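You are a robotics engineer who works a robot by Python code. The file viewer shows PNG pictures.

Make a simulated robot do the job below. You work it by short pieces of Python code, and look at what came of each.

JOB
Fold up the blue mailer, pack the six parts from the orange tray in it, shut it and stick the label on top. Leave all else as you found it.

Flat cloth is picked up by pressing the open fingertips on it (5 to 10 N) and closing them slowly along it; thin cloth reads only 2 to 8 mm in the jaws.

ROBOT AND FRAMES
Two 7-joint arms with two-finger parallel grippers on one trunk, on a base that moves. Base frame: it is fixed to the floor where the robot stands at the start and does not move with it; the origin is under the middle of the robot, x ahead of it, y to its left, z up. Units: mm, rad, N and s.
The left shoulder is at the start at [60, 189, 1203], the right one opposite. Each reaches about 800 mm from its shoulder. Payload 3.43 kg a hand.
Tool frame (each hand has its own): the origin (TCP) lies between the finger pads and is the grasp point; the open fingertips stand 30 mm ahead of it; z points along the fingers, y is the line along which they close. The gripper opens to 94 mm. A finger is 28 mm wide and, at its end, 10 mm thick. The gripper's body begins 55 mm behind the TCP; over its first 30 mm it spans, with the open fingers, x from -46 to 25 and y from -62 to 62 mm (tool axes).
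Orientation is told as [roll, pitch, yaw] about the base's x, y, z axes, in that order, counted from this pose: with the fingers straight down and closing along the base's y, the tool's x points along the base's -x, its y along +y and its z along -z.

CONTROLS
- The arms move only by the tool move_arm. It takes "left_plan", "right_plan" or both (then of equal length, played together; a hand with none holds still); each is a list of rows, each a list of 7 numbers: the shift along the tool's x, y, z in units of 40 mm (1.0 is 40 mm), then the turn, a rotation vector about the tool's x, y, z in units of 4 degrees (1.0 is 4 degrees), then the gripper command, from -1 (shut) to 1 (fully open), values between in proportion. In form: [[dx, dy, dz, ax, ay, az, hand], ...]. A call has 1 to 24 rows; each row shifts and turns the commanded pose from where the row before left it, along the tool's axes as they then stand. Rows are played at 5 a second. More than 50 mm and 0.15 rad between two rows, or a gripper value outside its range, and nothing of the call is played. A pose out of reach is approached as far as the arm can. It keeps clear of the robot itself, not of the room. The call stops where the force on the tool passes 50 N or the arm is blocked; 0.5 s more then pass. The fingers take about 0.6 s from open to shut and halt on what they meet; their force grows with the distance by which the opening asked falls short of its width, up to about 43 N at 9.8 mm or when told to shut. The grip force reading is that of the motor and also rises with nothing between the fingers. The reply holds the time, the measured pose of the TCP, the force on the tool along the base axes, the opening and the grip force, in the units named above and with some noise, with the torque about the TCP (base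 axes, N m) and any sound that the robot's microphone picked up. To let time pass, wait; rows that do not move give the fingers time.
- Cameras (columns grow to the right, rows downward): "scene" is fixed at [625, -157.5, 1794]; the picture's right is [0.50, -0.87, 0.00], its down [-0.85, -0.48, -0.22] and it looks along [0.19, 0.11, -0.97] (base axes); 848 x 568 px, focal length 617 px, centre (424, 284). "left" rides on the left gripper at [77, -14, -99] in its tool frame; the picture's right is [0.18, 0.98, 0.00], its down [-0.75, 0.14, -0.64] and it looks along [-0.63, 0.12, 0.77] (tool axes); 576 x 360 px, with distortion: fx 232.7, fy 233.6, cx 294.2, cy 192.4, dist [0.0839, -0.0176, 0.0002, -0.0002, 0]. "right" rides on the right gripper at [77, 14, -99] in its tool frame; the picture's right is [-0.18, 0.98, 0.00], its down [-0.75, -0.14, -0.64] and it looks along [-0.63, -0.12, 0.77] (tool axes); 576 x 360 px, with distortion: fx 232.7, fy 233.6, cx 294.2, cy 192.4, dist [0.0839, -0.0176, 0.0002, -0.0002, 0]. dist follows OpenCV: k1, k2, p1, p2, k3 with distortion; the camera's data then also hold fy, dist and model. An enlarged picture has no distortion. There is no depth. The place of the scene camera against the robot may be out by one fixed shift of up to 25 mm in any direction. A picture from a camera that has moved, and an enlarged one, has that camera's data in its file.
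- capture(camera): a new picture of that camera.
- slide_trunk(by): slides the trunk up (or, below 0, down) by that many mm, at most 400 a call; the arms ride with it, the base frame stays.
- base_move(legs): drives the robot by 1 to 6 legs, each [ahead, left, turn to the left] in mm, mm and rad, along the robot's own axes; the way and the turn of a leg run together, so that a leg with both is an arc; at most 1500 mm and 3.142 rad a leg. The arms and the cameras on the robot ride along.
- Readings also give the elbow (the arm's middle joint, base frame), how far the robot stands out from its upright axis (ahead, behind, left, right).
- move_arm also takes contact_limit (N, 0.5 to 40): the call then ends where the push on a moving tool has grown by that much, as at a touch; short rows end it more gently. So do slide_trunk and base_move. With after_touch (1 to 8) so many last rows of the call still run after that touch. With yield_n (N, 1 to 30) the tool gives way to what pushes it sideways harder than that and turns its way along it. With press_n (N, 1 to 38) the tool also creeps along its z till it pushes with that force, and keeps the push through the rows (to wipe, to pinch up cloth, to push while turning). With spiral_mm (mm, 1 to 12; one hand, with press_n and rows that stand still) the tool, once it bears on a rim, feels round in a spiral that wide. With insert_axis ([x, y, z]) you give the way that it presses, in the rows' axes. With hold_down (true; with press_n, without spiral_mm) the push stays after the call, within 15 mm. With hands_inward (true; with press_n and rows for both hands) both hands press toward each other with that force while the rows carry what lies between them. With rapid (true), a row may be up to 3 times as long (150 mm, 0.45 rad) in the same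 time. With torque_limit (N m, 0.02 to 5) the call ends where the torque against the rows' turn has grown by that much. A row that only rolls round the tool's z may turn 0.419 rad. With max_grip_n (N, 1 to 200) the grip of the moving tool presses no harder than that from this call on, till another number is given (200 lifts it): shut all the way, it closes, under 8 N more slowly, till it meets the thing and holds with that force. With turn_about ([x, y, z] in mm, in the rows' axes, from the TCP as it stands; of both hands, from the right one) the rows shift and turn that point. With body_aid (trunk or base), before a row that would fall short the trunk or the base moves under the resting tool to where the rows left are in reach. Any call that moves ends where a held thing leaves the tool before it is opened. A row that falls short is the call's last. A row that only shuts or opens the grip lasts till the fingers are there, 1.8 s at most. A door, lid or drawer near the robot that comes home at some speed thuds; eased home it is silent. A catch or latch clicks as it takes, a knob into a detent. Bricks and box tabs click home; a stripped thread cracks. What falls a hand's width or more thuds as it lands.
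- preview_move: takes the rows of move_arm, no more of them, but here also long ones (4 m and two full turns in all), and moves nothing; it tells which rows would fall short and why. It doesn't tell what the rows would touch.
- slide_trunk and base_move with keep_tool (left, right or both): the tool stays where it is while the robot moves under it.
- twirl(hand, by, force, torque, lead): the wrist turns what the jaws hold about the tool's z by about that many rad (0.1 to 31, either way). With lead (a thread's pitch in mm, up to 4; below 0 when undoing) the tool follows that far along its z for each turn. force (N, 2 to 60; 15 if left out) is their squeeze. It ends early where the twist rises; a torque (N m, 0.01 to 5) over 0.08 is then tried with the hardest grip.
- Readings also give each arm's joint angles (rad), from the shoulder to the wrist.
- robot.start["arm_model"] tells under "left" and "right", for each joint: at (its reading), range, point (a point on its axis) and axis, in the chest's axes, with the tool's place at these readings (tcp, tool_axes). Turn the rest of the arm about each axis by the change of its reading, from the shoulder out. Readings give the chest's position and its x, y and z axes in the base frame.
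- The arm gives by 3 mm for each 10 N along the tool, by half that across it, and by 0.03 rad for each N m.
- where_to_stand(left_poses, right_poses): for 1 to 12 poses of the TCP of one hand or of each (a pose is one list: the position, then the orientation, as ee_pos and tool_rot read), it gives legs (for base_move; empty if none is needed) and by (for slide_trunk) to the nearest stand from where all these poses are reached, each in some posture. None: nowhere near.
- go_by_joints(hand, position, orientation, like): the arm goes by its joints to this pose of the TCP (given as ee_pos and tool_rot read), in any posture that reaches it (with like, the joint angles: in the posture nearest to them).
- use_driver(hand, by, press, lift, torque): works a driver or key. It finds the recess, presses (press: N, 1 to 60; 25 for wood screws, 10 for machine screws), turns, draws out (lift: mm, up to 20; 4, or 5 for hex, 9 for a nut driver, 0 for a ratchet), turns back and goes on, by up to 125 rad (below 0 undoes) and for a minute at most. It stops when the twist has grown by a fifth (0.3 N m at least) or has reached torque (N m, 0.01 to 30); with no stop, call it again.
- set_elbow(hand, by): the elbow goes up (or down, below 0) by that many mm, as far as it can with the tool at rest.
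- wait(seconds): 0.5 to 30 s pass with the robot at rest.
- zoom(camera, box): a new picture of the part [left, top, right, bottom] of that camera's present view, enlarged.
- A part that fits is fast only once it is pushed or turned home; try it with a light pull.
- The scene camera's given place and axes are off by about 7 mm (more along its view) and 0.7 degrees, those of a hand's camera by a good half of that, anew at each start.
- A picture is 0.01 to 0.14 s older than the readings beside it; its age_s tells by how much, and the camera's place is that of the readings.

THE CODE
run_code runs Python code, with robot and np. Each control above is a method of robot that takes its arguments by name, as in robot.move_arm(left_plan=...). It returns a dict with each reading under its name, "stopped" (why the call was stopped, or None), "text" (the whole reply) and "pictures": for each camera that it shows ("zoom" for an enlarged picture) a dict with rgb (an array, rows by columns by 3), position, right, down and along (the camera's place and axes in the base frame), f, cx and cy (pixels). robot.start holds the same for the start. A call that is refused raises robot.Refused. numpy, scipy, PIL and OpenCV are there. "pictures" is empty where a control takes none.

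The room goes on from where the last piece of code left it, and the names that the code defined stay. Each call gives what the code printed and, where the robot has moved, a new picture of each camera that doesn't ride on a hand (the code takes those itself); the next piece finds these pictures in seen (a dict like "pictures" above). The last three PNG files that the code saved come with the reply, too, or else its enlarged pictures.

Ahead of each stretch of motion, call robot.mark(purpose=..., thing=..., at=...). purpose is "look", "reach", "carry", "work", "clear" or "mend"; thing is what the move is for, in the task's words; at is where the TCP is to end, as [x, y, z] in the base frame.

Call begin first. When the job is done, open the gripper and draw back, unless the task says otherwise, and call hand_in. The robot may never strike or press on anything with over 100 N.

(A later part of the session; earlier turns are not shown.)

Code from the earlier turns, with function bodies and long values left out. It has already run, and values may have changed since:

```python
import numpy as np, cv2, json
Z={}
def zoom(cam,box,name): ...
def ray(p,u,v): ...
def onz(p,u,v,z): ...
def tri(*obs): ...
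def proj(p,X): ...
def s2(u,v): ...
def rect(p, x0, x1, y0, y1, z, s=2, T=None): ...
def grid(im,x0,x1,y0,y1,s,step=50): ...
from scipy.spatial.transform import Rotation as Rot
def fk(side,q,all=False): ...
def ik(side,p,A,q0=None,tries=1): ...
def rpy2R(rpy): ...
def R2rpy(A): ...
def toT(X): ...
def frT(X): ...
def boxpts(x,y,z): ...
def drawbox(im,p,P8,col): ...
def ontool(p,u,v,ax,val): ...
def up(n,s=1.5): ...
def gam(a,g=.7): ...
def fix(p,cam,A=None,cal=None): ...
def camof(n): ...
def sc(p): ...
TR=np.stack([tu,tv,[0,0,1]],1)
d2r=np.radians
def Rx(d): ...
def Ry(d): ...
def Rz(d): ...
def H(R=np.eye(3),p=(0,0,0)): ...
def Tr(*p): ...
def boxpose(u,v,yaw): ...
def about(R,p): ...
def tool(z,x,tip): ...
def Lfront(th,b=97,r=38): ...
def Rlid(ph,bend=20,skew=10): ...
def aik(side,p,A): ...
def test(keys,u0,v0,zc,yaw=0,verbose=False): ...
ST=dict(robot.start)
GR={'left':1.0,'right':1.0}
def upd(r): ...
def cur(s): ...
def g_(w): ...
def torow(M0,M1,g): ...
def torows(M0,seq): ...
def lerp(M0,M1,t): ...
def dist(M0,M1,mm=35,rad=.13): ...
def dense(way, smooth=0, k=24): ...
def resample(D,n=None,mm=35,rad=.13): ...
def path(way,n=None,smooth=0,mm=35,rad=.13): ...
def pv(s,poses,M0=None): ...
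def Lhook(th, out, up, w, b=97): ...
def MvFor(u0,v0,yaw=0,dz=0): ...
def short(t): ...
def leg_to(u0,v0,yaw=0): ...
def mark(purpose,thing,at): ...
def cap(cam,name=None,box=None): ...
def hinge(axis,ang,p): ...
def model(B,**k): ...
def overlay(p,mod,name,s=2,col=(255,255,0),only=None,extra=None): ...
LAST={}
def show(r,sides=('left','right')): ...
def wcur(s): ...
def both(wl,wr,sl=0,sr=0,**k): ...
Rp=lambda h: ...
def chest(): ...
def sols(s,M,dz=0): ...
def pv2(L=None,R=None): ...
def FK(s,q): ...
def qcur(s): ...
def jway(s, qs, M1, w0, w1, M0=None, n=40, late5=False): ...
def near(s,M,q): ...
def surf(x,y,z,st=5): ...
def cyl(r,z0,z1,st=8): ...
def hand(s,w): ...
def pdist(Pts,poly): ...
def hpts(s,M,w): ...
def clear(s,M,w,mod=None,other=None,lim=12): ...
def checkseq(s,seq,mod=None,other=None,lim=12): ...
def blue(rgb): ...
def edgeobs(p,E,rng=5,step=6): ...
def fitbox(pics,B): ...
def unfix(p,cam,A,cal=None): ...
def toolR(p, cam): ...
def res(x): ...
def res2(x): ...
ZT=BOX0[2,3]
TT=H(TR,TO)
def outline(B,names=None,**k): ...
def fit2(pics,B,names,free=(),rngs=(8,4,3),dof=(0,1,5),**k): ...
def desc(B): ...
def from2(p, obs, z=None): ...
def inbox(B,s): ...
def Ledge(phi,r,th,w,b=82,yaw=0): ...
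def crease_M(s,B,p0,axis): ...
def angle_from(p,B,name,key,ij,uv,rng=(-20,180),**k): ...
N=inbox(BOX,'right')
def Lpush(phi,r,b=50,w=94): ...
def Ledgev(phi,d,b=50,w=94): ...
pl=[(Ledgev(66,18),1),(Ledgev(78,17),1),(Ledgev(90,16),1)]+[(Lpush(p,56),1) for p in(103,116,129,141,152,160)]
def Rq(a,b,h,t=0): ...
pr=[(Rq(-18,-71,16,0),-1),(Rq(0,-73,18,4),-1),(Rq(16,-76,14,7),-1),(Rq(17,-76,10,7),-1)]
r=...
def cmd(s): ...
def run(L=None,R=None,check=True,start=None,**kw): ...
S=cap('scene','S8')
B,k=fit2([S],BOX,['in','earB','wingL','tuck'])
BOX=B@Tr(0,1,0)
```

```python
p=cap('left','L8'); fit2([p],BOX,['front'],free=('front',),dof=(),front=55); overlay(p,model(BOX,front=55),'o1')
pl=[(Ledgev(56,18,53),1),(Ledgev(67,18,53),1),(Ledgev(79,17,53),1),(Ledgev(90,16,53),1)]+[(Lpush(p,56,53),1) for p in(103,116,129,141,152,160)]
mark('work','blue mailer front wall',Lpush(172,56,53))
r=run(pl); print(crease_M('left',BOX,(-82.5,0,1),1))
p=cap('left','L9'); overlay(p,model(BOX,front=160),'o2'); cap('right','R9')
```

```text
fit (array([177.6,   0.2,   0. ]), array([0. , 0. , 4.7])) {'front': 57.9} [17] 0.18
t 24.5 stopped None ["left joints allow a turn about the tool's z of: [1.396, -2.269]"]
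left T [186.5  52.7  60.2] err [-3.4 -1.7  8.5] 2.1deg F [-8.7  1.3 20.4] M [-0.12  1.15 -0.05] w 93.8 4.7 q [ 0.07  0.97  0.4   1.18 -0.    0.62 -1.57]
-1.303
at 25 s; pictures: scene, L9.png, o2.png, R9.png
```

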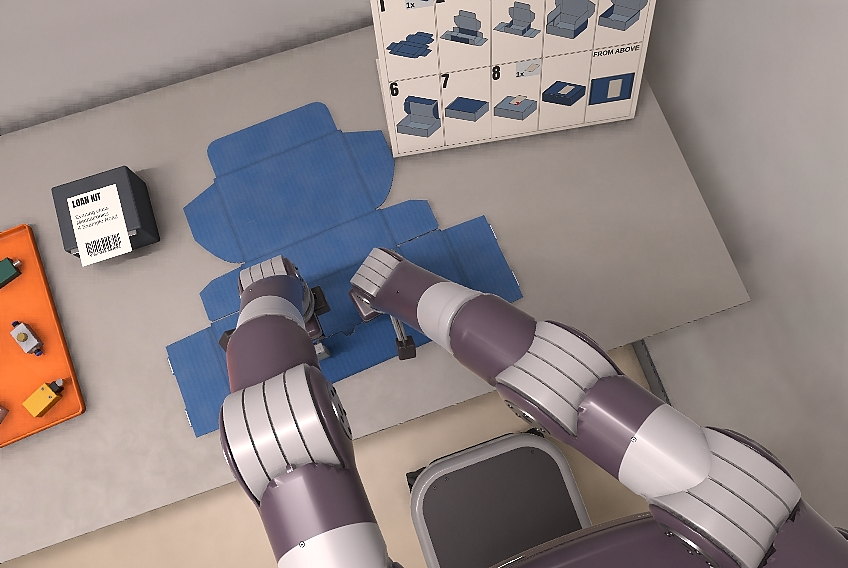

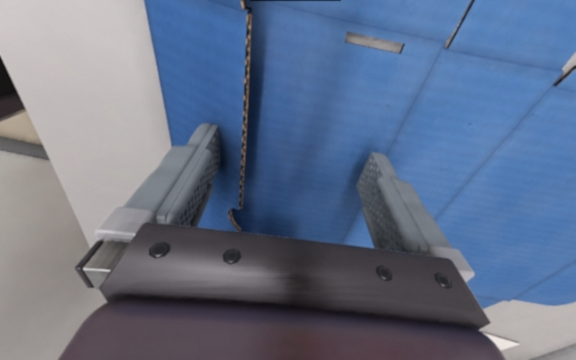

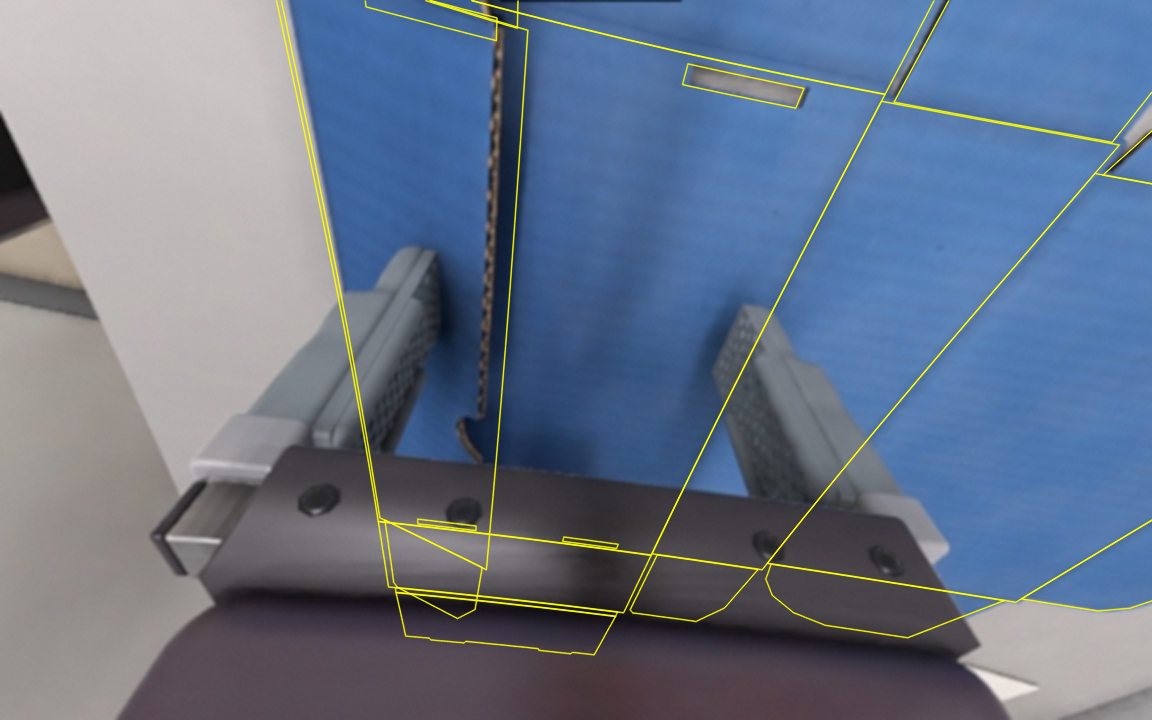

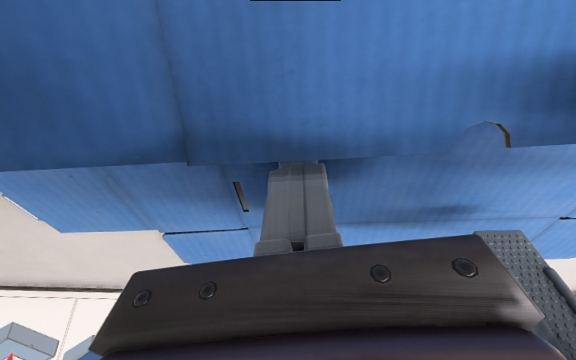

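```python
print('R force',np.array(ST['right_force'])@TR)
print(angle_from(Z['L9'],BOX,'front','front',(1,2),(246,100),(100,180)),angle_from(Z['R9'],BOX,'front','front',(1,2),(400,154),(100,180)))
print((np.linalg.inv(BOX)@cur('left')@[0,-47,30,1])[:3])
endL=BOX@Lfront(90,b=66,r=38)
pl=[(Lpush(p,56,53),1) for p in(146,132,116,100,84)]+[(Ledgev(66,22,58),1),(endL@Tr(0,2,-4),1),(endL,1)]
mark('reach','blue mailer front wall',endL)
r=run(pl,start='last')
p=cap('left','L10'); overlay(p,model(BOX,front=70),'o1')
```

```text
R force [-4.656 -1.817 25.3  ]
(np.float64(150.5), np.float64(0.6)) (np.float64(141.0), np.float64(6.4))
[-34.93   51.81   31.883]
t 27.9 stopped None ["left joints allow a turn about the tool's z of: [1.396, -4.538]"]
left T [91.5 59.7 67.5] err [ 1.5  0.4 -1.5] 0.2deg F [ 0.6  0.7 -0.2] M [-0.   -0.01  0.  ] w 92.8 0.0 q [ 0.11  0.65  0.62  1.58 -0.01  0.29 -1.59]
at 28 s; pictures: scene, L10.png, o1.png
```

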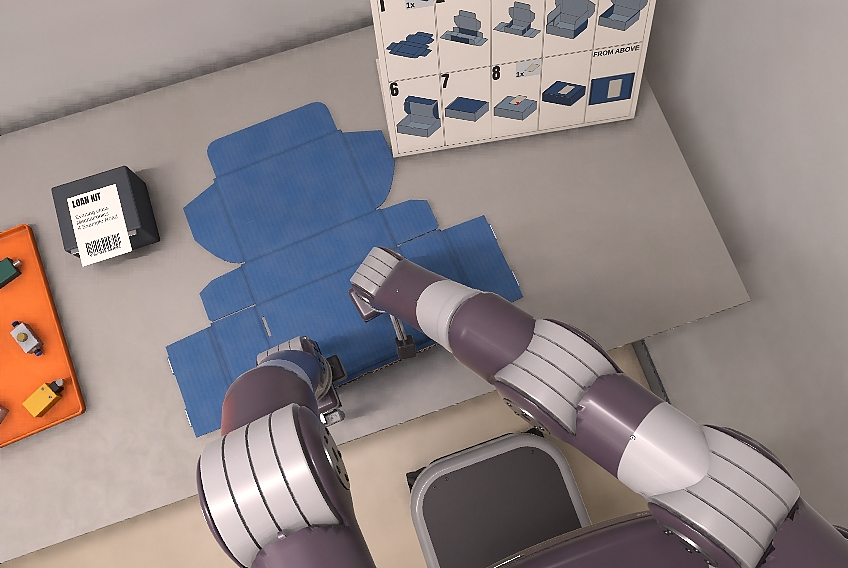

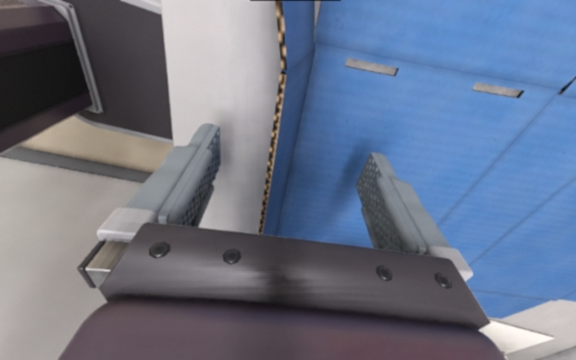

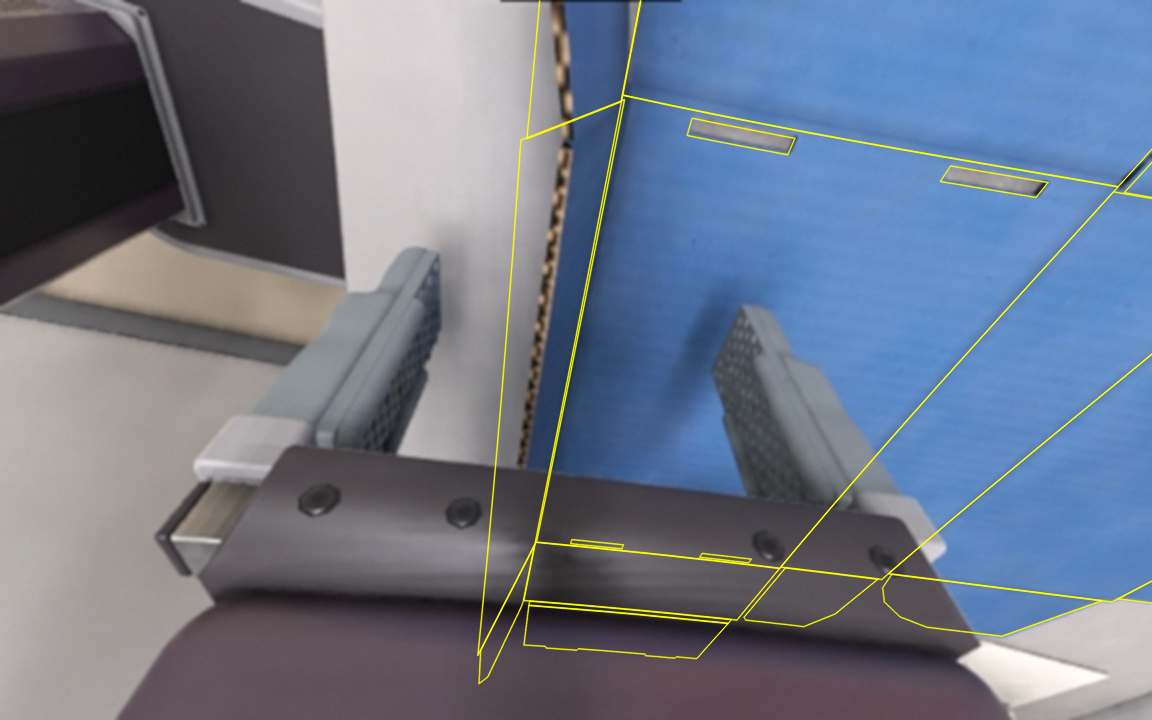

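```python
p=Z['L10']; print(angle_from(p,BOX,'front','front',(1,2),(276,130),(40,130)))
print(angle_from(p,BOX,'earFL','earFL',(4,5),(280,10),(-40,40),front=78.5))
overlay(p,model(BOX,front=78.5),'o1')
S=cap('scene','S10',(330,290,530,424)); overlay(S,model(BOX,front=78.5),'o2',s=1.3)
p=cap('left','L10z',(220,0,380,100)); overlay(p,model(BOX,front=78.5),'o3',s=1.5)
```

```text
(np.float64(77.5), np.float64(0.9))
(np.float64(-18.0), np.float64(0.5))
at 28 s; pictures: o2.png, L10z.png, o3.png
```

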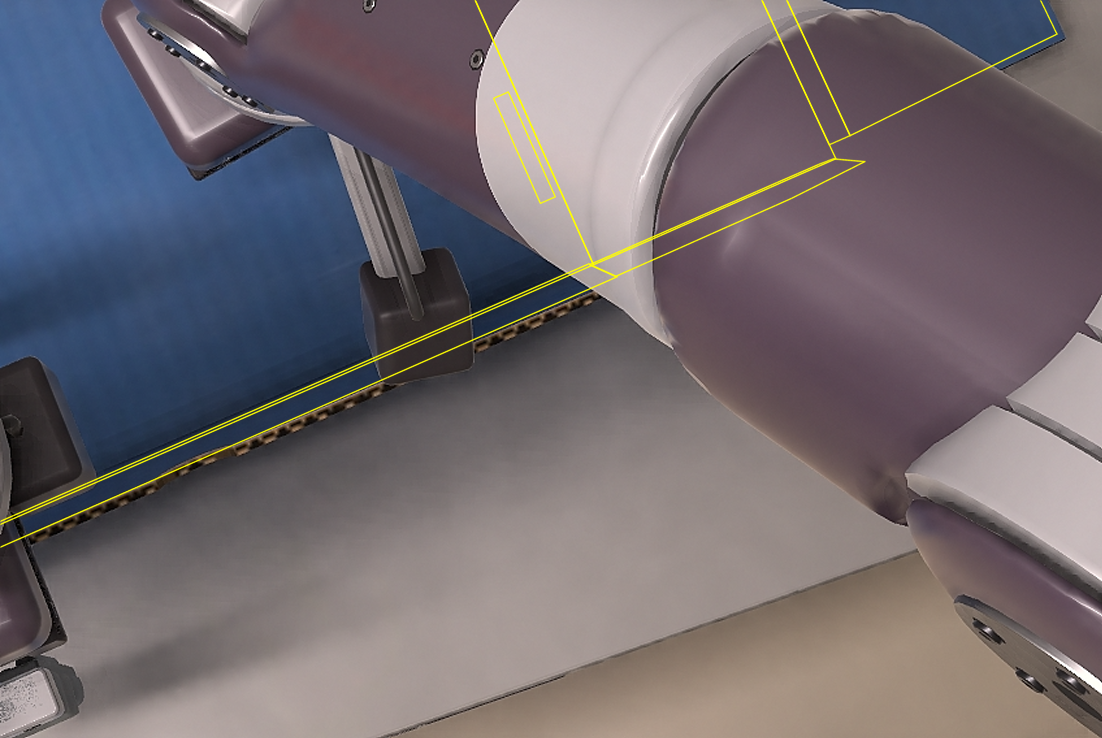

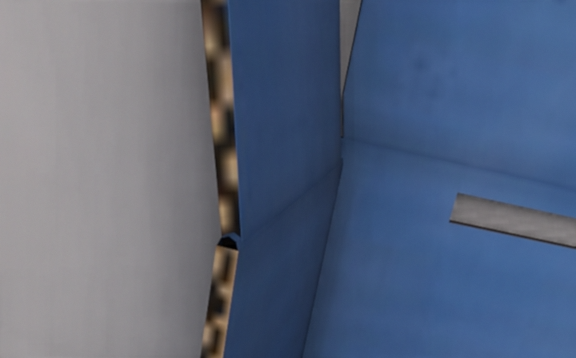

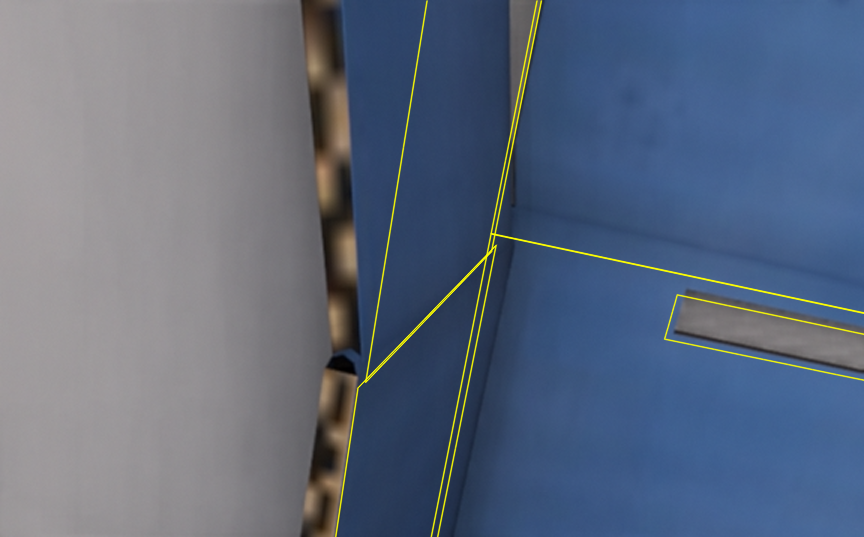

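```python
def Rgrip(skew=10,a=245,b=-98):
    s=d2r(skew); return tool((np.sin(s),np.cos(s),0),(-1,0,0),(a,b,1.3))
def backR(ph): return about(Ry(-ph),(82.5,0,1.3))
def pitchF(p): return about(Ry(-p),(-82.5,0,0))
def rollL(r): return about(Rx(-r),(0,126,0))
def rollR(r): return about(Rx(r),(0,-126,0))
def side(sg,tilt,fw,tip):
    return tool((np.tan(d2r(fw)),-sg*np.tan(d2r(tilt)),-1),(-1,0,0),tip)
B1_=boxpose(110,0,0)
def testb(keys,u0,v0,zc,yaw=0):
    C=TT@H(Rz(yaw),(u0,v0,zc-ZT)); out=[]
    for s,M,br in keys:
        N=np.linalg.inv(C)@M; Q,mg=aik(s,N[:3,3],N[:3,:3]); ok=Q[:,5]*br>.1 if br else np.ones(len(Q),bool)
        out.append(round(float(mg[ok].max()),2) if ok.any() else -1)
    return out
kR=[('right',B1_@M@Rgrip(),-1) for M in[rollL(11)@Tr(0,-95,0),rollL(11),pitchF(11),backR(22),backR(55),backR(97),rollR(6)@backR(82)]]
kL=[('left',B1_@M,1) for M in[rollL(11)@Lfront(90,66),side(1,30,5,(110,188,35)),side(1,0,10,(53,70,38)),side(1,0,0,(-125,185,35)),side(1,35,10,(0,258,8)),side(1,25,10,(0,140,125)),side(1,0,0,(0,121,30))]]
for u0 in(-300,-260):
  for v0 in(-40,30,100):
    for zc in(1120,1200,1280):
        print(u0,v0,zc,testb(kR,u0,v0,zc),testb(kL,u0,v0,zc))
```

```text
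-300 -40 1120 [-1, -1, -1, -1, 0.27, 0.19, 0.09] [0.51, 0.1, 0.71, 0.4, 0.16, 0.34, 0.62]
-300 -40 1200 [-1, -1, -1, -1, 0.27, 0.2, 0.09] [0.54, 0.17, 0.86, 0.28, 0.23, 0.46, 0.77]
-300 -40 1280 [-1, -1, -1, -1, -1, 0.18, 0.09] [0.51, 0.21, 0.78, -1, 0.25, 0.5, 0.84]
-300 30 1120 [-1, -1, -1, -1, 0.18, 0.12, 0.02] [0.54, 0.21, 0.65, 0.4, 0.27, 0.43, 0.59]
-300 30 1200 [-1, -1, -1, -1, -1, 0.12, 0.01] [0.61, 0.27, 0.79, 0.28, 0.31, 0.51, 0.74]
-300 30 1280 [-1, -1, -1, -1, -1, 0.1, -1] [0.4, 0.3, 0.86, -1, 0.32, 0.52, 0.84]
-300 100 1120 [-1, -1, -1, -1, 0.07, 0.01, -1] [0.63, 0.28, 0.56, 0.47, 0.32, 0.51, 0.53]
-300 100 1200 [-1, -1, -1, -1, -1, 0.01, -1] [0.79, 0.34, 0.68, 0.42, 0.34, 0.56, 0.67]
-300 100 1280 [-1, -1, -1, -1, -1, -1, -1] [0.61, 0.36, 0.75, 0.06, 0.34, 0.56, 0.75]
-260 -40 1120 [0.43, 0.57, 0.4, 0.37, 0.26, 0.21, 0.1] [0.39, 0.18, 0.7, 0.2, 0.21, 0.36, 0.65]
-260 -40 1200 [-1, -1, -1, -1, 0.26, 0.23, 0.1] [0.43, 0.26, 0.71, 0.06, 0.29, 0.48, 0.82]
-260 -40 1280 [-1, -1, -1, -1, -1, 0.21, 0.09] [0.5, 0.29, 0.39, -1, 0.3, 0.5, 0.58]
-260 30 1120 [-1, 0.46, 0.3, 0.27, 0.18, 0.15, 0.03] [0.44, 0.26, 0.72, 0.19, 0.31, 0.41, 0.64]
-260 30 1200 [-1, -1, -1, -1, 0.17, 0.16, 0.03] [0.45, 0.35, 0.85, 0.06, 0.34, 0.52, 0.8]
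-260 30 1280 [-1, -1, -1, -1, -1, 0.15, 0.0] [0.37, 0.37, 0.68, -1, 0.36, 0.52, 0.73]
-260 100 1120 [-1, -1, -1, -1, 0.08, 0.06, -1] [0.55, 0.35, 0.64, 0.34, 0.34, 0.44, 0.62]
-260 100 1200 [-1, -1, -1, -1, 0.05, 0.07, -1] [0.64, 0.4, 0.76, 0.19, 0.34, 0.56, 0.77]
-260 100 1280 [-1, -1, -1, -1, -1, 0.04, -1] [0.37, 0.42, 0.84, -1, 0.34, 0.55, 0.84]
at 28 s; pictures: none, as the robot has not moved
```

```python
for zc in(1110,1150,1202):
  for u,v,yw,sk in((30,0,0,10),(30,20,0,15),(55,20,0,15),(55,30,-5,15),(75,30,-5,15),(75,30,0,20)):
    Bq=boxpose(u,v,yw)
    kR=[('right',Bq@M@Rgrip(sk),-1) for M in[rollL(11)@Tr(0,-95,0),rollL(11),pitchF(11),backR(22),backR(55),backR(97)]]
    kL=[('left',Bq@M,0) for M in[rollL(11)@Lfront(90,66),pitchF(0)@Lfront(90,66)]]
    print(zc,(u,v,yw,sk),testb(kR,-335,-175,zc),testb(kL,-335,-175,zc))
for zc in(1110,1150,1202):
  for u,v,yw in((100,-60,0),(100,-120,0),(100,-120,8),(70,-120,0)):
    Bq=boxpose(u,v,yw)
    kR=[('right',Bq@M@Rgrip(15),-1) for M in[backR(85),rollR(6)@backR(82)]]
    kL=[('left',Bq@M,1) for M in[side(1,30,5,(110,188,35)),side(1,0,10,(53,70,38)),side(1,0,0,(-125,185,35)),side(1,35,10,(0,258,8)),side(1,25,10,(0,140,125)),side(1,0,0,(0,121,30))]]
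    print(zc,(u,v,yw),testb(kR,-335,-175,zc),testb(kL,-335,-175,zc))
```

```text
1110 (30, 0, 0, 10) [0.63, 0.7, 0.57, 0.53, 0.43, 0.31] [0.41, 0.38]
1110 (30, 20, 0, 15) [0.71, 0.78, 0.62, 0.57, 0.43, 0.26] [0.45, 0.39]
1110 (55, 20, 0, 15) [0.71, 0.7, 0.63, 0.59, 0.44, 0.28] [0.5, 0.45]
1110 (55, 30, -5, 15) [0.75, 0.83, 0.65, 0.61, 0.47, 0.3] [0.5, 0.49]
1110 (75, 30, -5, 15) [0.76, 0.71, 0.67, 0.62, 0.48, 0.32] [0.51, 0.54]
1110 (75, 30, 0, 20) [0.71, 0.64, 0.61, 0.52, 0.44, 0.24] [0.52, 0.52]
1150 (30, 0, 0, 10) [0.63, 0.64, 0.57, 0.53, 0.43, 0.31] [0.48, 0.47]
1150 (30, 20, 0, 15) [0.71, 0.69, 0.61, 0.56, 0.41, 0.26] [0.46, 0.5]
1150 (55, 20, 0, 15) [0.62, 0.57, 0.45, 0.39, 0.43, 0.28] [0.48, 0.55]
1150 (55, 30, -5, 15) [0.75, 0.73, 0.64, 0.6, 0.45, 0.3] [0.47, 0.58]
1150 (75, 30, -5, 15) [0.72, 0.62, 0.54, 0.53, 0.46, 0.32] [0.51, 0.63]
1150 (75, 30, 0, 20) [0.62, 0.53, 0.42, -1, 0.43, 0.23] [0.53, 0.61]
1202 (30, 0, 0, 10) [0.51, 0.36, -1, -1, 0.41, 0.31] [0.65, 0.63]
1202 (30, 20, 0, 15) [0.61, 0.52, 0.41, -1, 0.4, 0.26] [0.67, 0.63]
1202 (55, 20, 0, 15) [0.45, -1, -1, -1, 0.43, 0.27] [0.65, 0.69]
1202 (55, 30, -5, 15) [0.69, 0.55, 0.45, 0.36, 0.44, 0.3] [0.55, 0.72]
1202 (75, 30, -5, 15) [0.56, 0.41, -1, -1, 0.45, 0.31] [0.49, 0.76]
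1202 (75, 30, 0, 20) [0.43, -1, -1, -1, 0.44, 0.22] [0.57, 0.75]
1110 (100, -60, 0) [0.23, 0.17] [-1, 0.67, 0.51, -1, 0.19, 0.54]
1110 (100, -120, 0) [0.15, 0.09] [-1, 0.64, 0.46, 0.1, 0.29, 0.54]
1110 (100, -120, 8) [0.09, 0.04] [0.13, 0.66, 0.38, 0.21, 0.37, 0.58]
1110 (70, -120, 0) [0.14, 0.07] [0.06, 0.71, 0.37, 0.14, 0.31, 0.59]
1150 (100, -60, 0) [0.23, 0.15] [-1, 0.74, 0.6, -1, 0.27, 0.62]
1150 (100, -120, 0) [0.15, 0.08] [0.05, 0.71, 0.55, 0.13, 0.36, 0.62]
1150 (100, -120, 8) [0.09, 0.04] [0.18, 0.73, 0.36, 0.24, 0.44, 0.67]
1150 (70, -120, 0) [0.14, 0.06] [0.12, 0.79, 0.35, 0.17, 0.39, 0.69]
1202 (100, -60, 0) [0.22, 0.15] [-1, 0.82, 0.61, 0.03, 0.35, 0.69]
1202 (100, -120, 0) [0.15, 0.08] [0.09, 0.81, 0.46, 0.16, 0.43, 0.72]
1202 (100, -120, 8) [0.09, -1] [0.23, 0.82, 0.27, 0.28, 0.49, 0.77]
1202 (70, -120, 0) [0.14, 0.06] [0.16, 0.84, 0.26, 0.2, 0.46, 0.78]
at 28 s; pictures: none, as the robot has not moved
```

```python
LG=Lfront(90,66,24)
mark('reach','blue mailer front wall',BOX@LG)
pl=[(BOX@Lfront(90,66,30),g_(60)),(BOX@LG,g_(25)),(BOX@LG,-1),(BOX@LG,-1),(BOX@LG,-1)]
r=run(pl)
p=cap('left','L11'); overlay(p,model(BOX,front=90,earFL=-17),'o1')
mark('reach','blue mailer lid',BOX@Tr(0,0,60)@Rq(12,-76,3,7)*0+cur('right'))
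```

```text
t 29.6 stopped None ["left joints allow a turn about the tool's z of: [1.396, -4.538]"]
left T [91.1 58.5 55.4] err [ 1.1 -0.7  0.4] 0.4deg F [3.2 4.  0.6] M [ 0.34 -0.19  0.05] w 6.9 43.1 q [ 0.11  0.68  0.63  1.56 -0.01  0.26 -1.59]
at 30 s; pictures: scene, L11.png, o1.png
```

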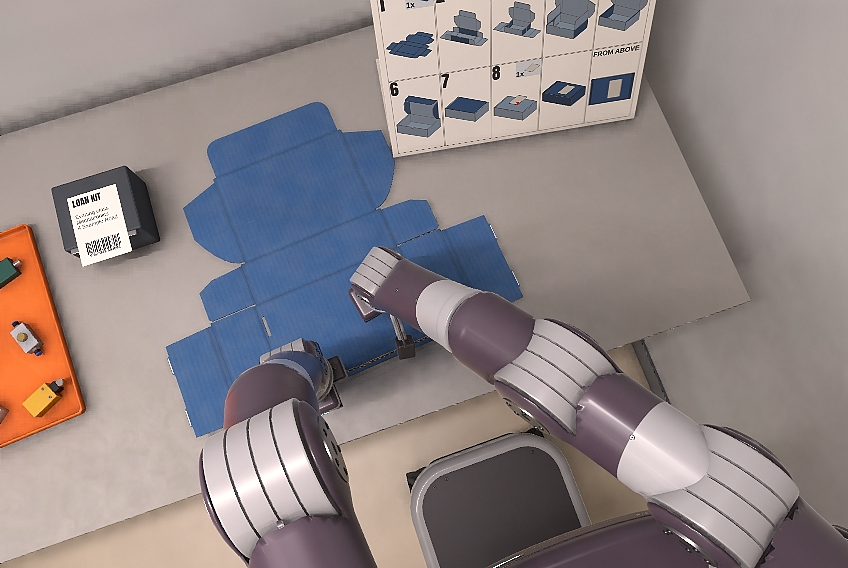

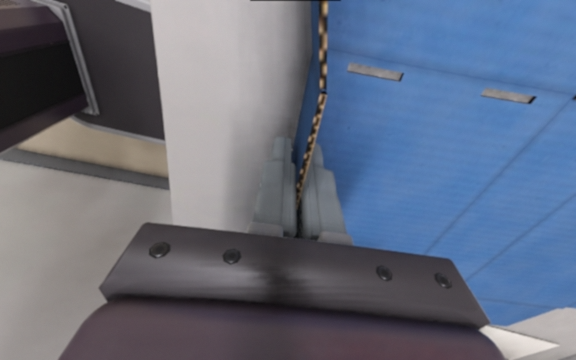

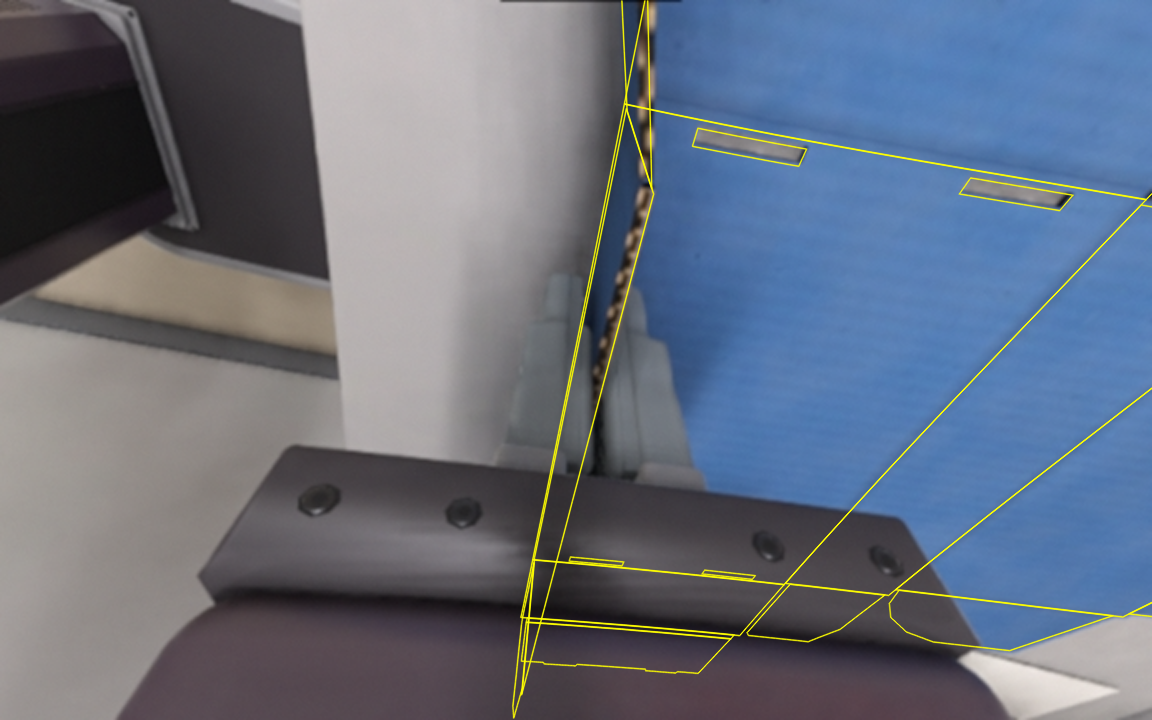

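```python
CARD={'card':np.array([frT([422,-162,0]),frT([356,-578,0]),frT([386,-583,300]),frT([452,-167,300])]),
      'roomwall':np.array([frT([-700,-705,-100]),frT([700,-705,-100]),frT([700,-705,700]),frT([-700,-705,700])])}
LG=np.linalg.inv(BOX)@cur('left')   # grip in the box frame
print(LG.round(2))
B1_=boxpose(50,25,-3); SK=7
Bw=[BOX,BOX@Tr(-45,10,0),lerp(BOX,B1_,.75)@rollL(4),B1_@rollL(11)]
Bpath=dense([(b,0) for b in Bw],15)
preR=B1_@rollL(11)@Tr(0,-100,0)@Rgrip(SK)
Q,mg=sols('right',preR); print(Q[Q[:,5]<0][::3].round(2),mg[Q[:,5]<0][::3].round(2)); print(qcur('right'))
```

```text
[[  0.     1.     0.01 -81.43]
 [  1.    -0.     0.    65.23]
 [  0.     0.    -1.    55.37]
 [  0.     0.     0.     1.  ]]
[[ 0.09  2.08 -0.08  0.07 -1.7  -1.4   2.63]
 [ 0.09  2.25 -0.44  0.29 -1.69 -1.4   2.61]
 [ 0.09  1.91  0.1   0.17 -1.68 -1.39  2.53]
 [ 0.09  1.87  0.05  0.33 -1.67 -1.38  2.46]
 [ 0.09  1.9  -0.08  0.49 -1.66 -1.38  2.41]] [0.03 0.02 0.13 0.29 0.37]
[-0.569  1.243  0.298  0.817 -0.086  0.696  0.44 ]
at 30 s; pictures: none, as the robot has not moved
```

```python
mark('reach','blue mailer lid',cur('right'))
r=upd(robot.slide_trunk(by=-65,keep_tool='both')); show(r); print(ST['chest position'])
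Q,mg=sols('right',preR); print(Q[Q[:,5]<0][::3].round(2),mg[Q[:,5]<0][::3].round(2))
```

```text
t 32.5 stopped None ['right hand out of reach, approached as far as the arm can: row 1']
left T [91.  58.3 55.4] err [ 1.  -0.9  0.4] 0.3deg F [2.8 1.2 0.5] M [ 0.41 -0.18  0.09] w 6.9 43.0 q [ 0.11  0.54  0.69  1.57 -0.01  0.34 -1.59]
right T [190.3 -72.9  34.6] err [-3.3  0.3 -5.2] 0.9deg F [-7.8 -3.1 24.4] M [-0.14  0.49  0.05] w 0.0 33.1 q [-0.57  1.12  0.35  0.86 -0.08  0.73  0.44]
[508.2, -480.0, 1165.9]
[[ 0.09  1.59  0.52  0.07 -1.68 -1.39  2.53]
 [ 0.09  1.55  0.46  0.24 -1.67 -1.38  2.46]
 [ 0.09  1.55  0.34  0.44 -1.65 -1.38  2.38]
 [ 0.09  1.62  0.08  0.7  -1.64 -1.37  2.3 ]] [0.03 0.2  0.4  0.54]
at 33 s; pictures: scene
```

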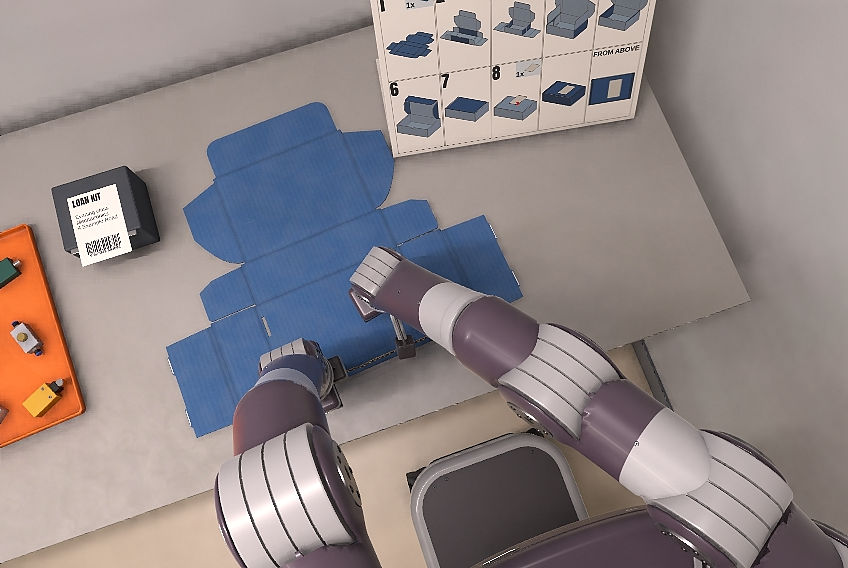

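```python
def mgs(s,Ms,br=0):
    out=[]
    for M in Ms:
        Q,mg=sols(s,M); ok=Q[:,5]*br>.1 if br else np.ones(len(Q),bool)
        out.append(round(float(mg[ok].max()),2) if ok.any() else -1)
    return out
for u,v,yw in((50,25,-3),(45,30,-6),(50,35,-8),(35,25,-5)):
    Bq=boxpose(u,v,yw); print(u,v,yw,mgs('right',[Bq@M@Rgrip(SK) for M in[rollL(11)@Tr(0,-100,0),rollL(11),pitchF(11),backR(22),backR(55),backR(97)]],-1), toT(model(Bq)['tuck'][2:4]).round())
B1_=boxpose(48,35,-8); preR=B1_@rollL(11)@Tr(0,-100,0)@Rgrip(SK)
Q,mg=sols('right',preR); qR=Q[np.argmax(np.where(Q[:,5]<0,mg,-1))]; print(qR)
q0=qcur('right')
up0=Tr(0,0,45)@cmd('right'); qa=near('right',up0,q0)
qb=np.array([-.15,.75,.45,.9,0,.3,.9]); qc=np.array([.05,1.1,.3,.75,-.1,-1.1,1.3])
for q in(qa,qb,qc): print(toT(FK('right',q)[:3,3]).round(),(FK('right',q)[:3,2]@TR).round(2))
```

```text
50 25 -3 [0.56, 0.43, 0.33, 0.33, 0.48, 0.39] [[418. -96.   2.]
 [424. -82.   2.]]
45 30 -6 [0.66, 0.64, 0.59, 0.56, 0.5, 0.4] [[ 406. -111.    2.]
 [ 413.  -96.    2.]]
50 35 -8 [0.68, 0.67, 0.61, 0.59, 0.51, 0.4] [[ 406. -118.    2.]
 [ 413. -104.    2.]]
35 25 -5 [0.65, 0.65, 0.58, 0.56, 0.48, 0.38] [[ 399. -109.    2.]
 [ 405.  -95.    2.]]
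[ 0.112  1.332  0.476  0.742 -1.549 -1.326  2.152]
[193. -73.  70.] [ 0.11  0.   -0.99]
[ 377. -259.  231.] [ 0.67  0.1  -0.74]
[ 453. -375.  394.] [0.87 0.05 0.5 ]
at 33 s; pictures: none, as the robot has not moved
```

```python
from scipy.interpolate import PchipInterpolator
def jspline(s,ts,qs,M0,M1,ws,n=80):
    f=PchipInterpolator(ts,np.array(qs)); wf=PchipInterpolator(ts,ws); out=[]
    F0,F1=FK(s,f(0)),FK(s,f(1))
    for t in np.linspace(0,1,n+1):
        F=FK(s,f(t)); dp=(M0[:3,3]-F0[:3,3])*(1-t)+(M1[:3,3]-F1[:3,3])*t
        rv=Rot.from_matrix(M0[:3,:3]@F0[:3,:3].T).as_rotvec()*(1-t)**3+Rot.from_matrix(M1[:3,:3]@F1[:3,:3].T).as_rotvec()*t**3
        out.append((H(Rot.from_rotvec(rv).as_matrix()@F[:3,:3],F[:3,3]+dp),float(wf(t))))
    return out
qs=[q0,near('right',Tr(0,0,60)@cmd('right'),q0)*[1,1,1,1,0,1,1],[-.38,.62,.62,1.1,0,.1,.62],[-.15,.55,.75,1.15,-.05,-.55,.95],[.05,.85,.65,1.0,-.95,-1.05,1.6],qR]
DR=jspline('right',[0,.1,.3,.5,.75,1],qs,cmd('right'),preR,[0,0,10,25,40,44])
pr=resample(DR,rad=.14,mm=42); n=len(pr); print(n)
print([toT((M@[0,0,30,1])[:3]).round() for M,g in pr][::2])
Bw=[BOX,BOX@Tr(-45,12,0),lerp(BOX,B1_,.8)@rollL(3),B1_@rollL(11)]
Bs=[BOX]*3+[b for b,g in resample(dense([(b,0) for b in Bw],15),14)]; Bs+=[Bs[-1]]*(n-len(Bs))
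pl=[(b@LG,-1) for b in Bs]
mods=[{**model(b,front=90,earFL=-17,earFR=-17),**CARD} for b in Bs]
checkseq('right',pr,mods,[('left',M,7) for M,g in pl],lim=20)
print(pv2(pl[1::2]+[pl[-1]],pr[1::2]+[pr[-1]]))
```

```text
22
[array([189., -63.,  34.]), array([229., -69.,  92.]), array([273., -96., 123.]), array([ 314., -133.,  150.]), array([ 350., -182.,  174.]), array([ 377., -234.,  209.]), array([ 400., -270.,  251.]), array([ 396., -251.,  243.]), array([ 368., -223.,  207.]), array([ 332., -204.,  160.]), array([ 288., -194.,   98.])]
right 13 {'f-/card': 17.0}
every row is in reach
at 33 s; pictures: scene
```

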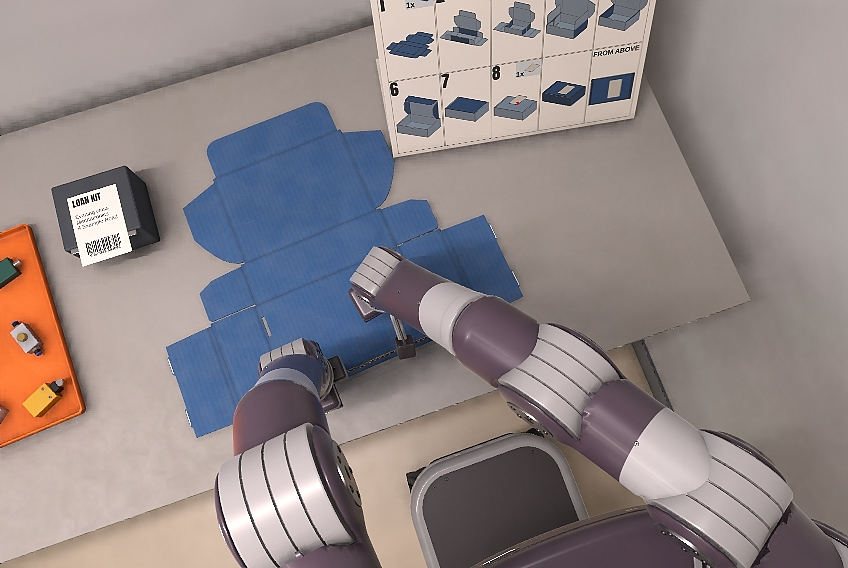

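```python
def qw(s,wT,phi,q5,q6,q7):
    sg=1 if s=='left' else -1
    w=(np.linalg.inv(chest())@np.r_[frT(wT),1])[:3]-np.array([58.3,188.8*sg,.4]); y=np.arctan2(w[1],w[0]); r=np.hypot(w[0],w[1]); ph=d2r(phi)
    ex=r-270.6*np.sin(ph)+34.7*np.cos(ph); ez=w[2]-270.6*np.cos(ph)-34.7*np.sin(ph)
    e_=np.arccos(np.clip((ex**2+ez**2-158.85**2-162.45**2)/(2*158.85*162.45),-1,1)); q2=np.arctan2(ex,ez)-np.arctan2(162.45*np.sin(e_),158.85+162.45*np.cos(e_))
    return np.array([sg*y,q2,e_-.2138,ph-q2-e_+.2138,q5,q6,q7])
def wristT(M): return toT((M@[0,0,-205,1])[:3])
print(wristT(cur('right')),wristT(preR),np.degrees(qR[1:4].sum()),np.degrees(q0[1:4].sum()))
qs=[q0,qs[1],qw('right',(135,-170,290),148,0,.1,.65),qw('right',(135,-280,255),150,-.06,-.5,.95),qw('right',(180,-375,195),148,-.95,-1.0,1.6),qR]
print(np.round(qs,2))
DR=jspline('right',[0,.1,.3,.5,.75,1],qs,cmd('right'),preR,[0,0,10,25,40,44])
pr=resample(DR,rad=.135,mm=42); n=len(pr); print(n)
print([toT((M@[0,0,30,1])[:3]).round() for M,g in pr][::2])
Bs=[BOX]*2+[b for b,g in resample(dense([(b,0) for b in Bw],15),13)]; Bs+=[Bs[-1]]*(n-len(Bs))
pl=[(b@LG,-1) for b in Bs]
mods=[{**model(b,front=90,earFL=-17,earFR=-17),**CARD} for b in Bs]
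checkseq('right',pr,mods,[('left',M,7) for M,g in pl],lim=25)
print(pv2(pl,pr))
```

```text
[167.995 -73.192 238.359] [ 203.696 -411.779  107.604] 146.10423775835994 133.09809580889024
[[-0.57  1.12  0.35  0.86 -0.08  0.73  0.44]
 [-0.57  1.01  0.35  0.9  -0.    0.8   0.43]
 [-0.43  0.93  0.06  1.6   0.    0.1   0.65]
 [-0.19  0.59  0.8   1.23 -0.06 -0.5   0.95]
 [ 0.04  0.89  0.71  0.98 -0.95 -1.    1.6 ]
 [ 0.11  1.33  0.48  0.74 -1.55 -1.33  2.15]]
21
[array([192., -62.,  35.]), array([ 193., -102.,   46.]), array([ 226., -125.,   69.]), array([ 276., -148.,   97.]), array([ 302., -203.,  100.]), array([ 342., -239.,  140.]), array([ 379., -253.,  181.]), array([ 368., -233.,  163.]), array([ 339., -211.,  137.]), array([ 305., -198.,  106.]), array([ 264., -189.,   63.])]
right 19 {'f-/wingR': 23.0}
every row is in reach
at 33 s; pictures: scene
```

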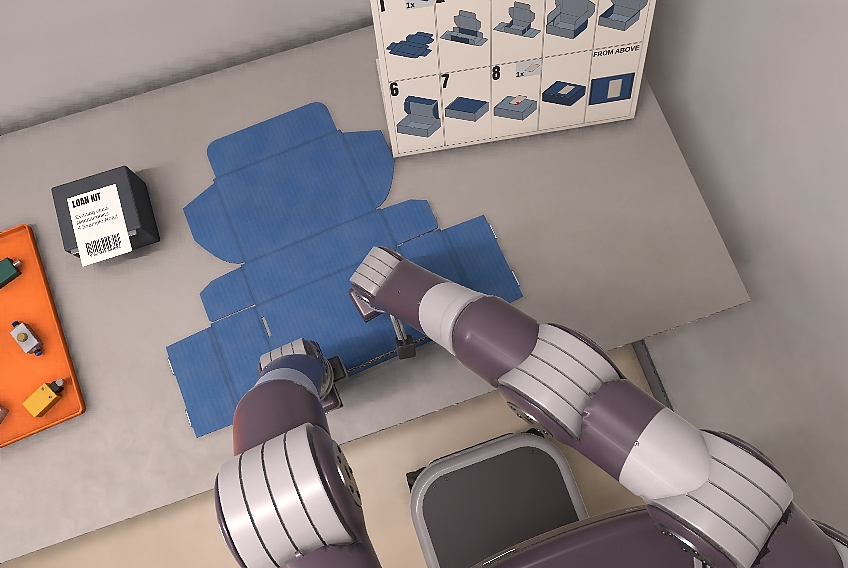

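```python
mark('reach','blue mailer lid',preR)
r=run(pl,pr)
Bt=cur('left')@np.linalg.inv(LG)
S=cap('scene','S12'); p=cap('right','R12'); m=model(Bt,front=90,earFL=-17,earFR=-17)
overlay(S,m,'o1',s=1.4); overlay(p,m,'o2')
```

```text
t 37.9 stopped None ["left joints allow a turn about the tool's z of: [0.524, -6.109]", "right joints allow a turn about the tool's z of: [0.873, -5.411]"]
left T [-20.7 123.   66.2] err [1.2 0.5 0.2] 0.5deg F [-1.3 -0.1  1.3] M [ 0.35 -0.14 -0.04] w 6.8 43.3 q [ 0.5   0.23  0.98  1.7   0.43  0.36 -2.63]
right T [ 255.  -220.1   65.8] err [-1.3 -2.7 -3. ] 0.3deg F [-0.2 -0.1 -0.1] M [-0.02 -0.01  0.04] w 42.9 0.0 q [ 0.12  1.34  0.43  0.82 -1.54 -1.33  2.11]
at 38 s; pictures: scene, R12.png, o1.png, o2.png
```

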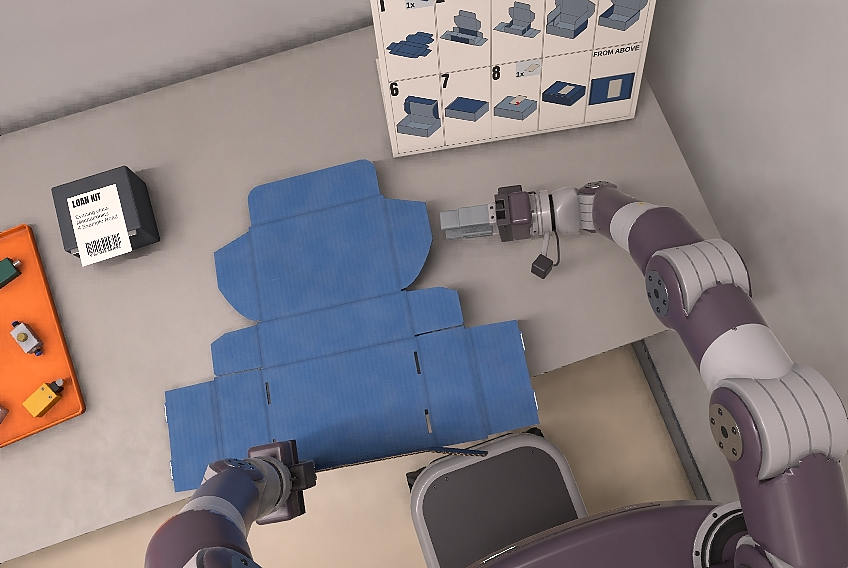

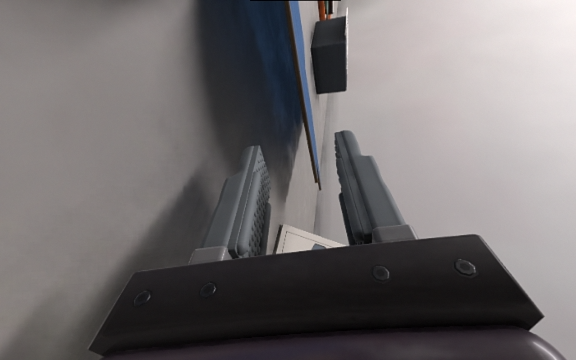

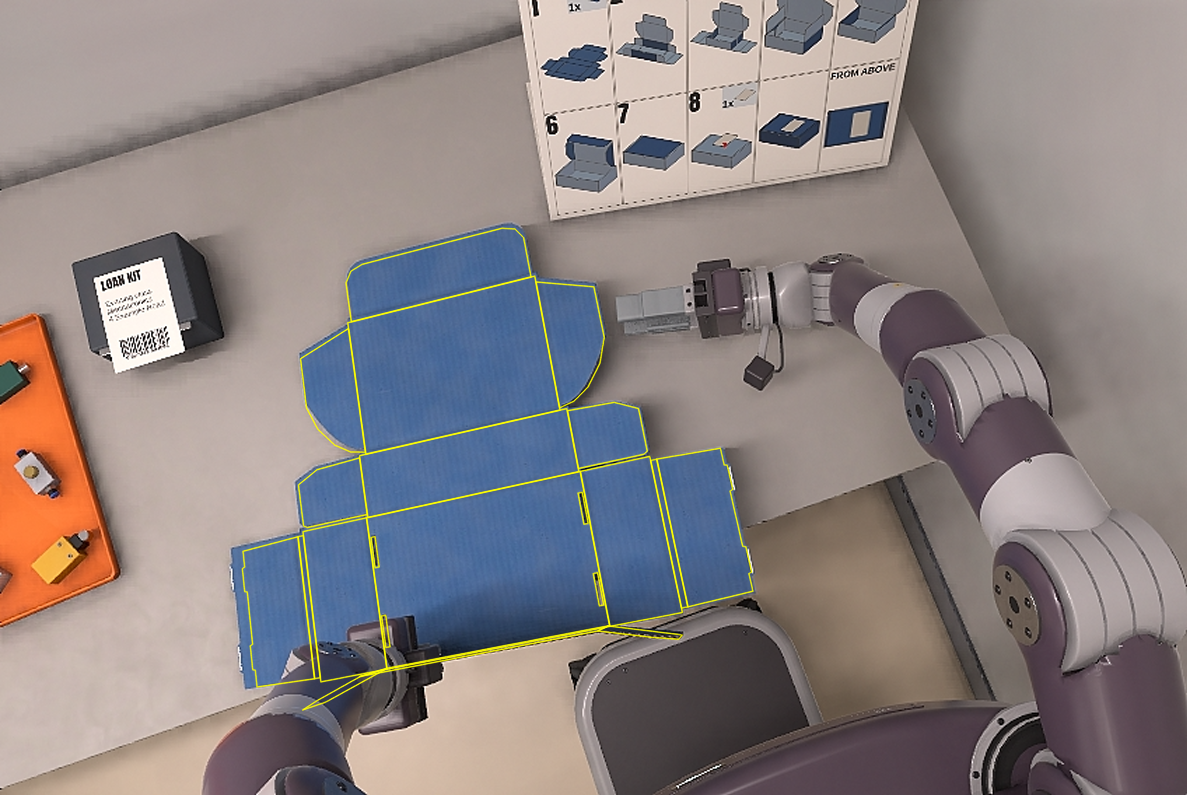

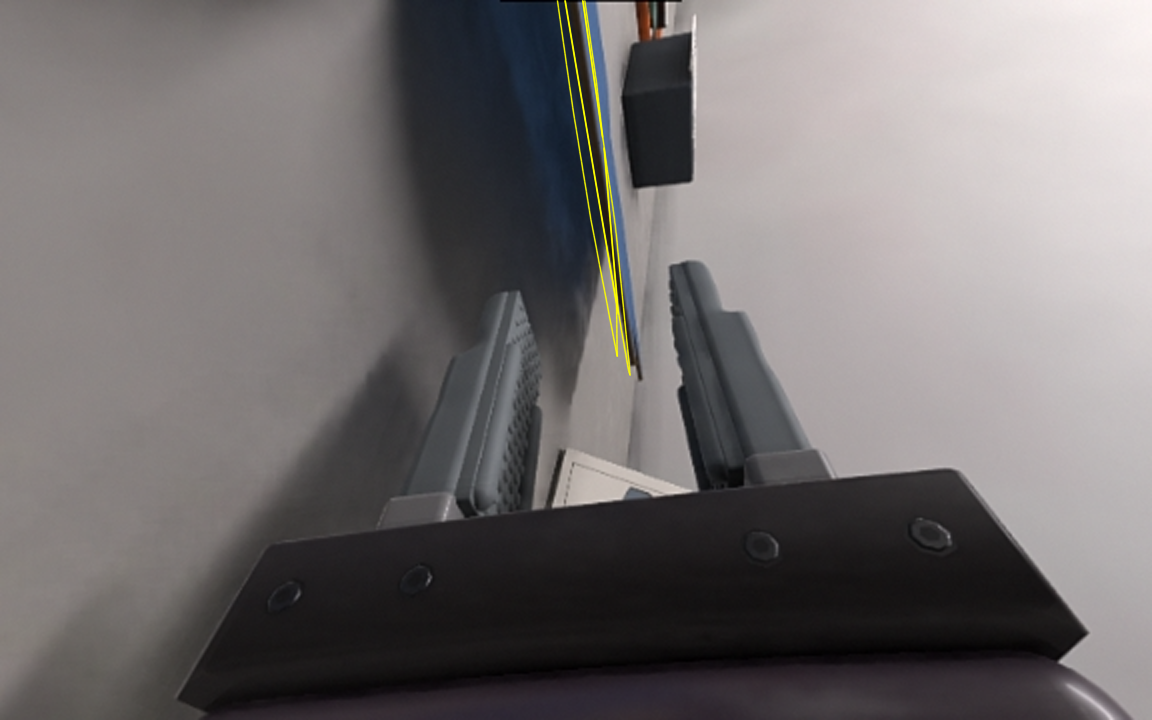

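```python
pz=cap('right','R12z',(250,60,370,210))
Bq,k=fit2([Z['S12']],Bt,['inR','earBR','wingR','tuck'],dof=(0,1,2,3,4,5),rngs=(6,3,3))
print(desc(Bt))
for pch in(0,1,2,3): print(pch,proj(Z['R12'],model(Bt@pitchF(pch))['wingR'][[4,5]]).ravel()*2,proj(Z['R12'],model(Bt@pitchF(pch))['tuck'][[1]])*2)
overlay(pz,model(Bt@pitchF(1.5)),'o1',only=['wingR','tuck'])
```

```text
fit (array([49.5, 36.6, 31.7]), array([-11.6,  -0.7,  -8.3])) {} [121] 0.09
(array([49.5, 38.1, 23.8]), array([-10.5,  -0.1,  -8.1]))
0 [589.935 218.448 616.202 355.495] [[627.46  369.093]]
1 [606.682 215.093 631.663 353.109] [[639.692 367.272]]
2 [623.573 211.381 647.258 350.495] [[652.006 365.285]]
3 [640.641 207.3   663.013 347.647] [[664.415 363.126]]
at 38 s; pictures: R12z.png, o1.png
```

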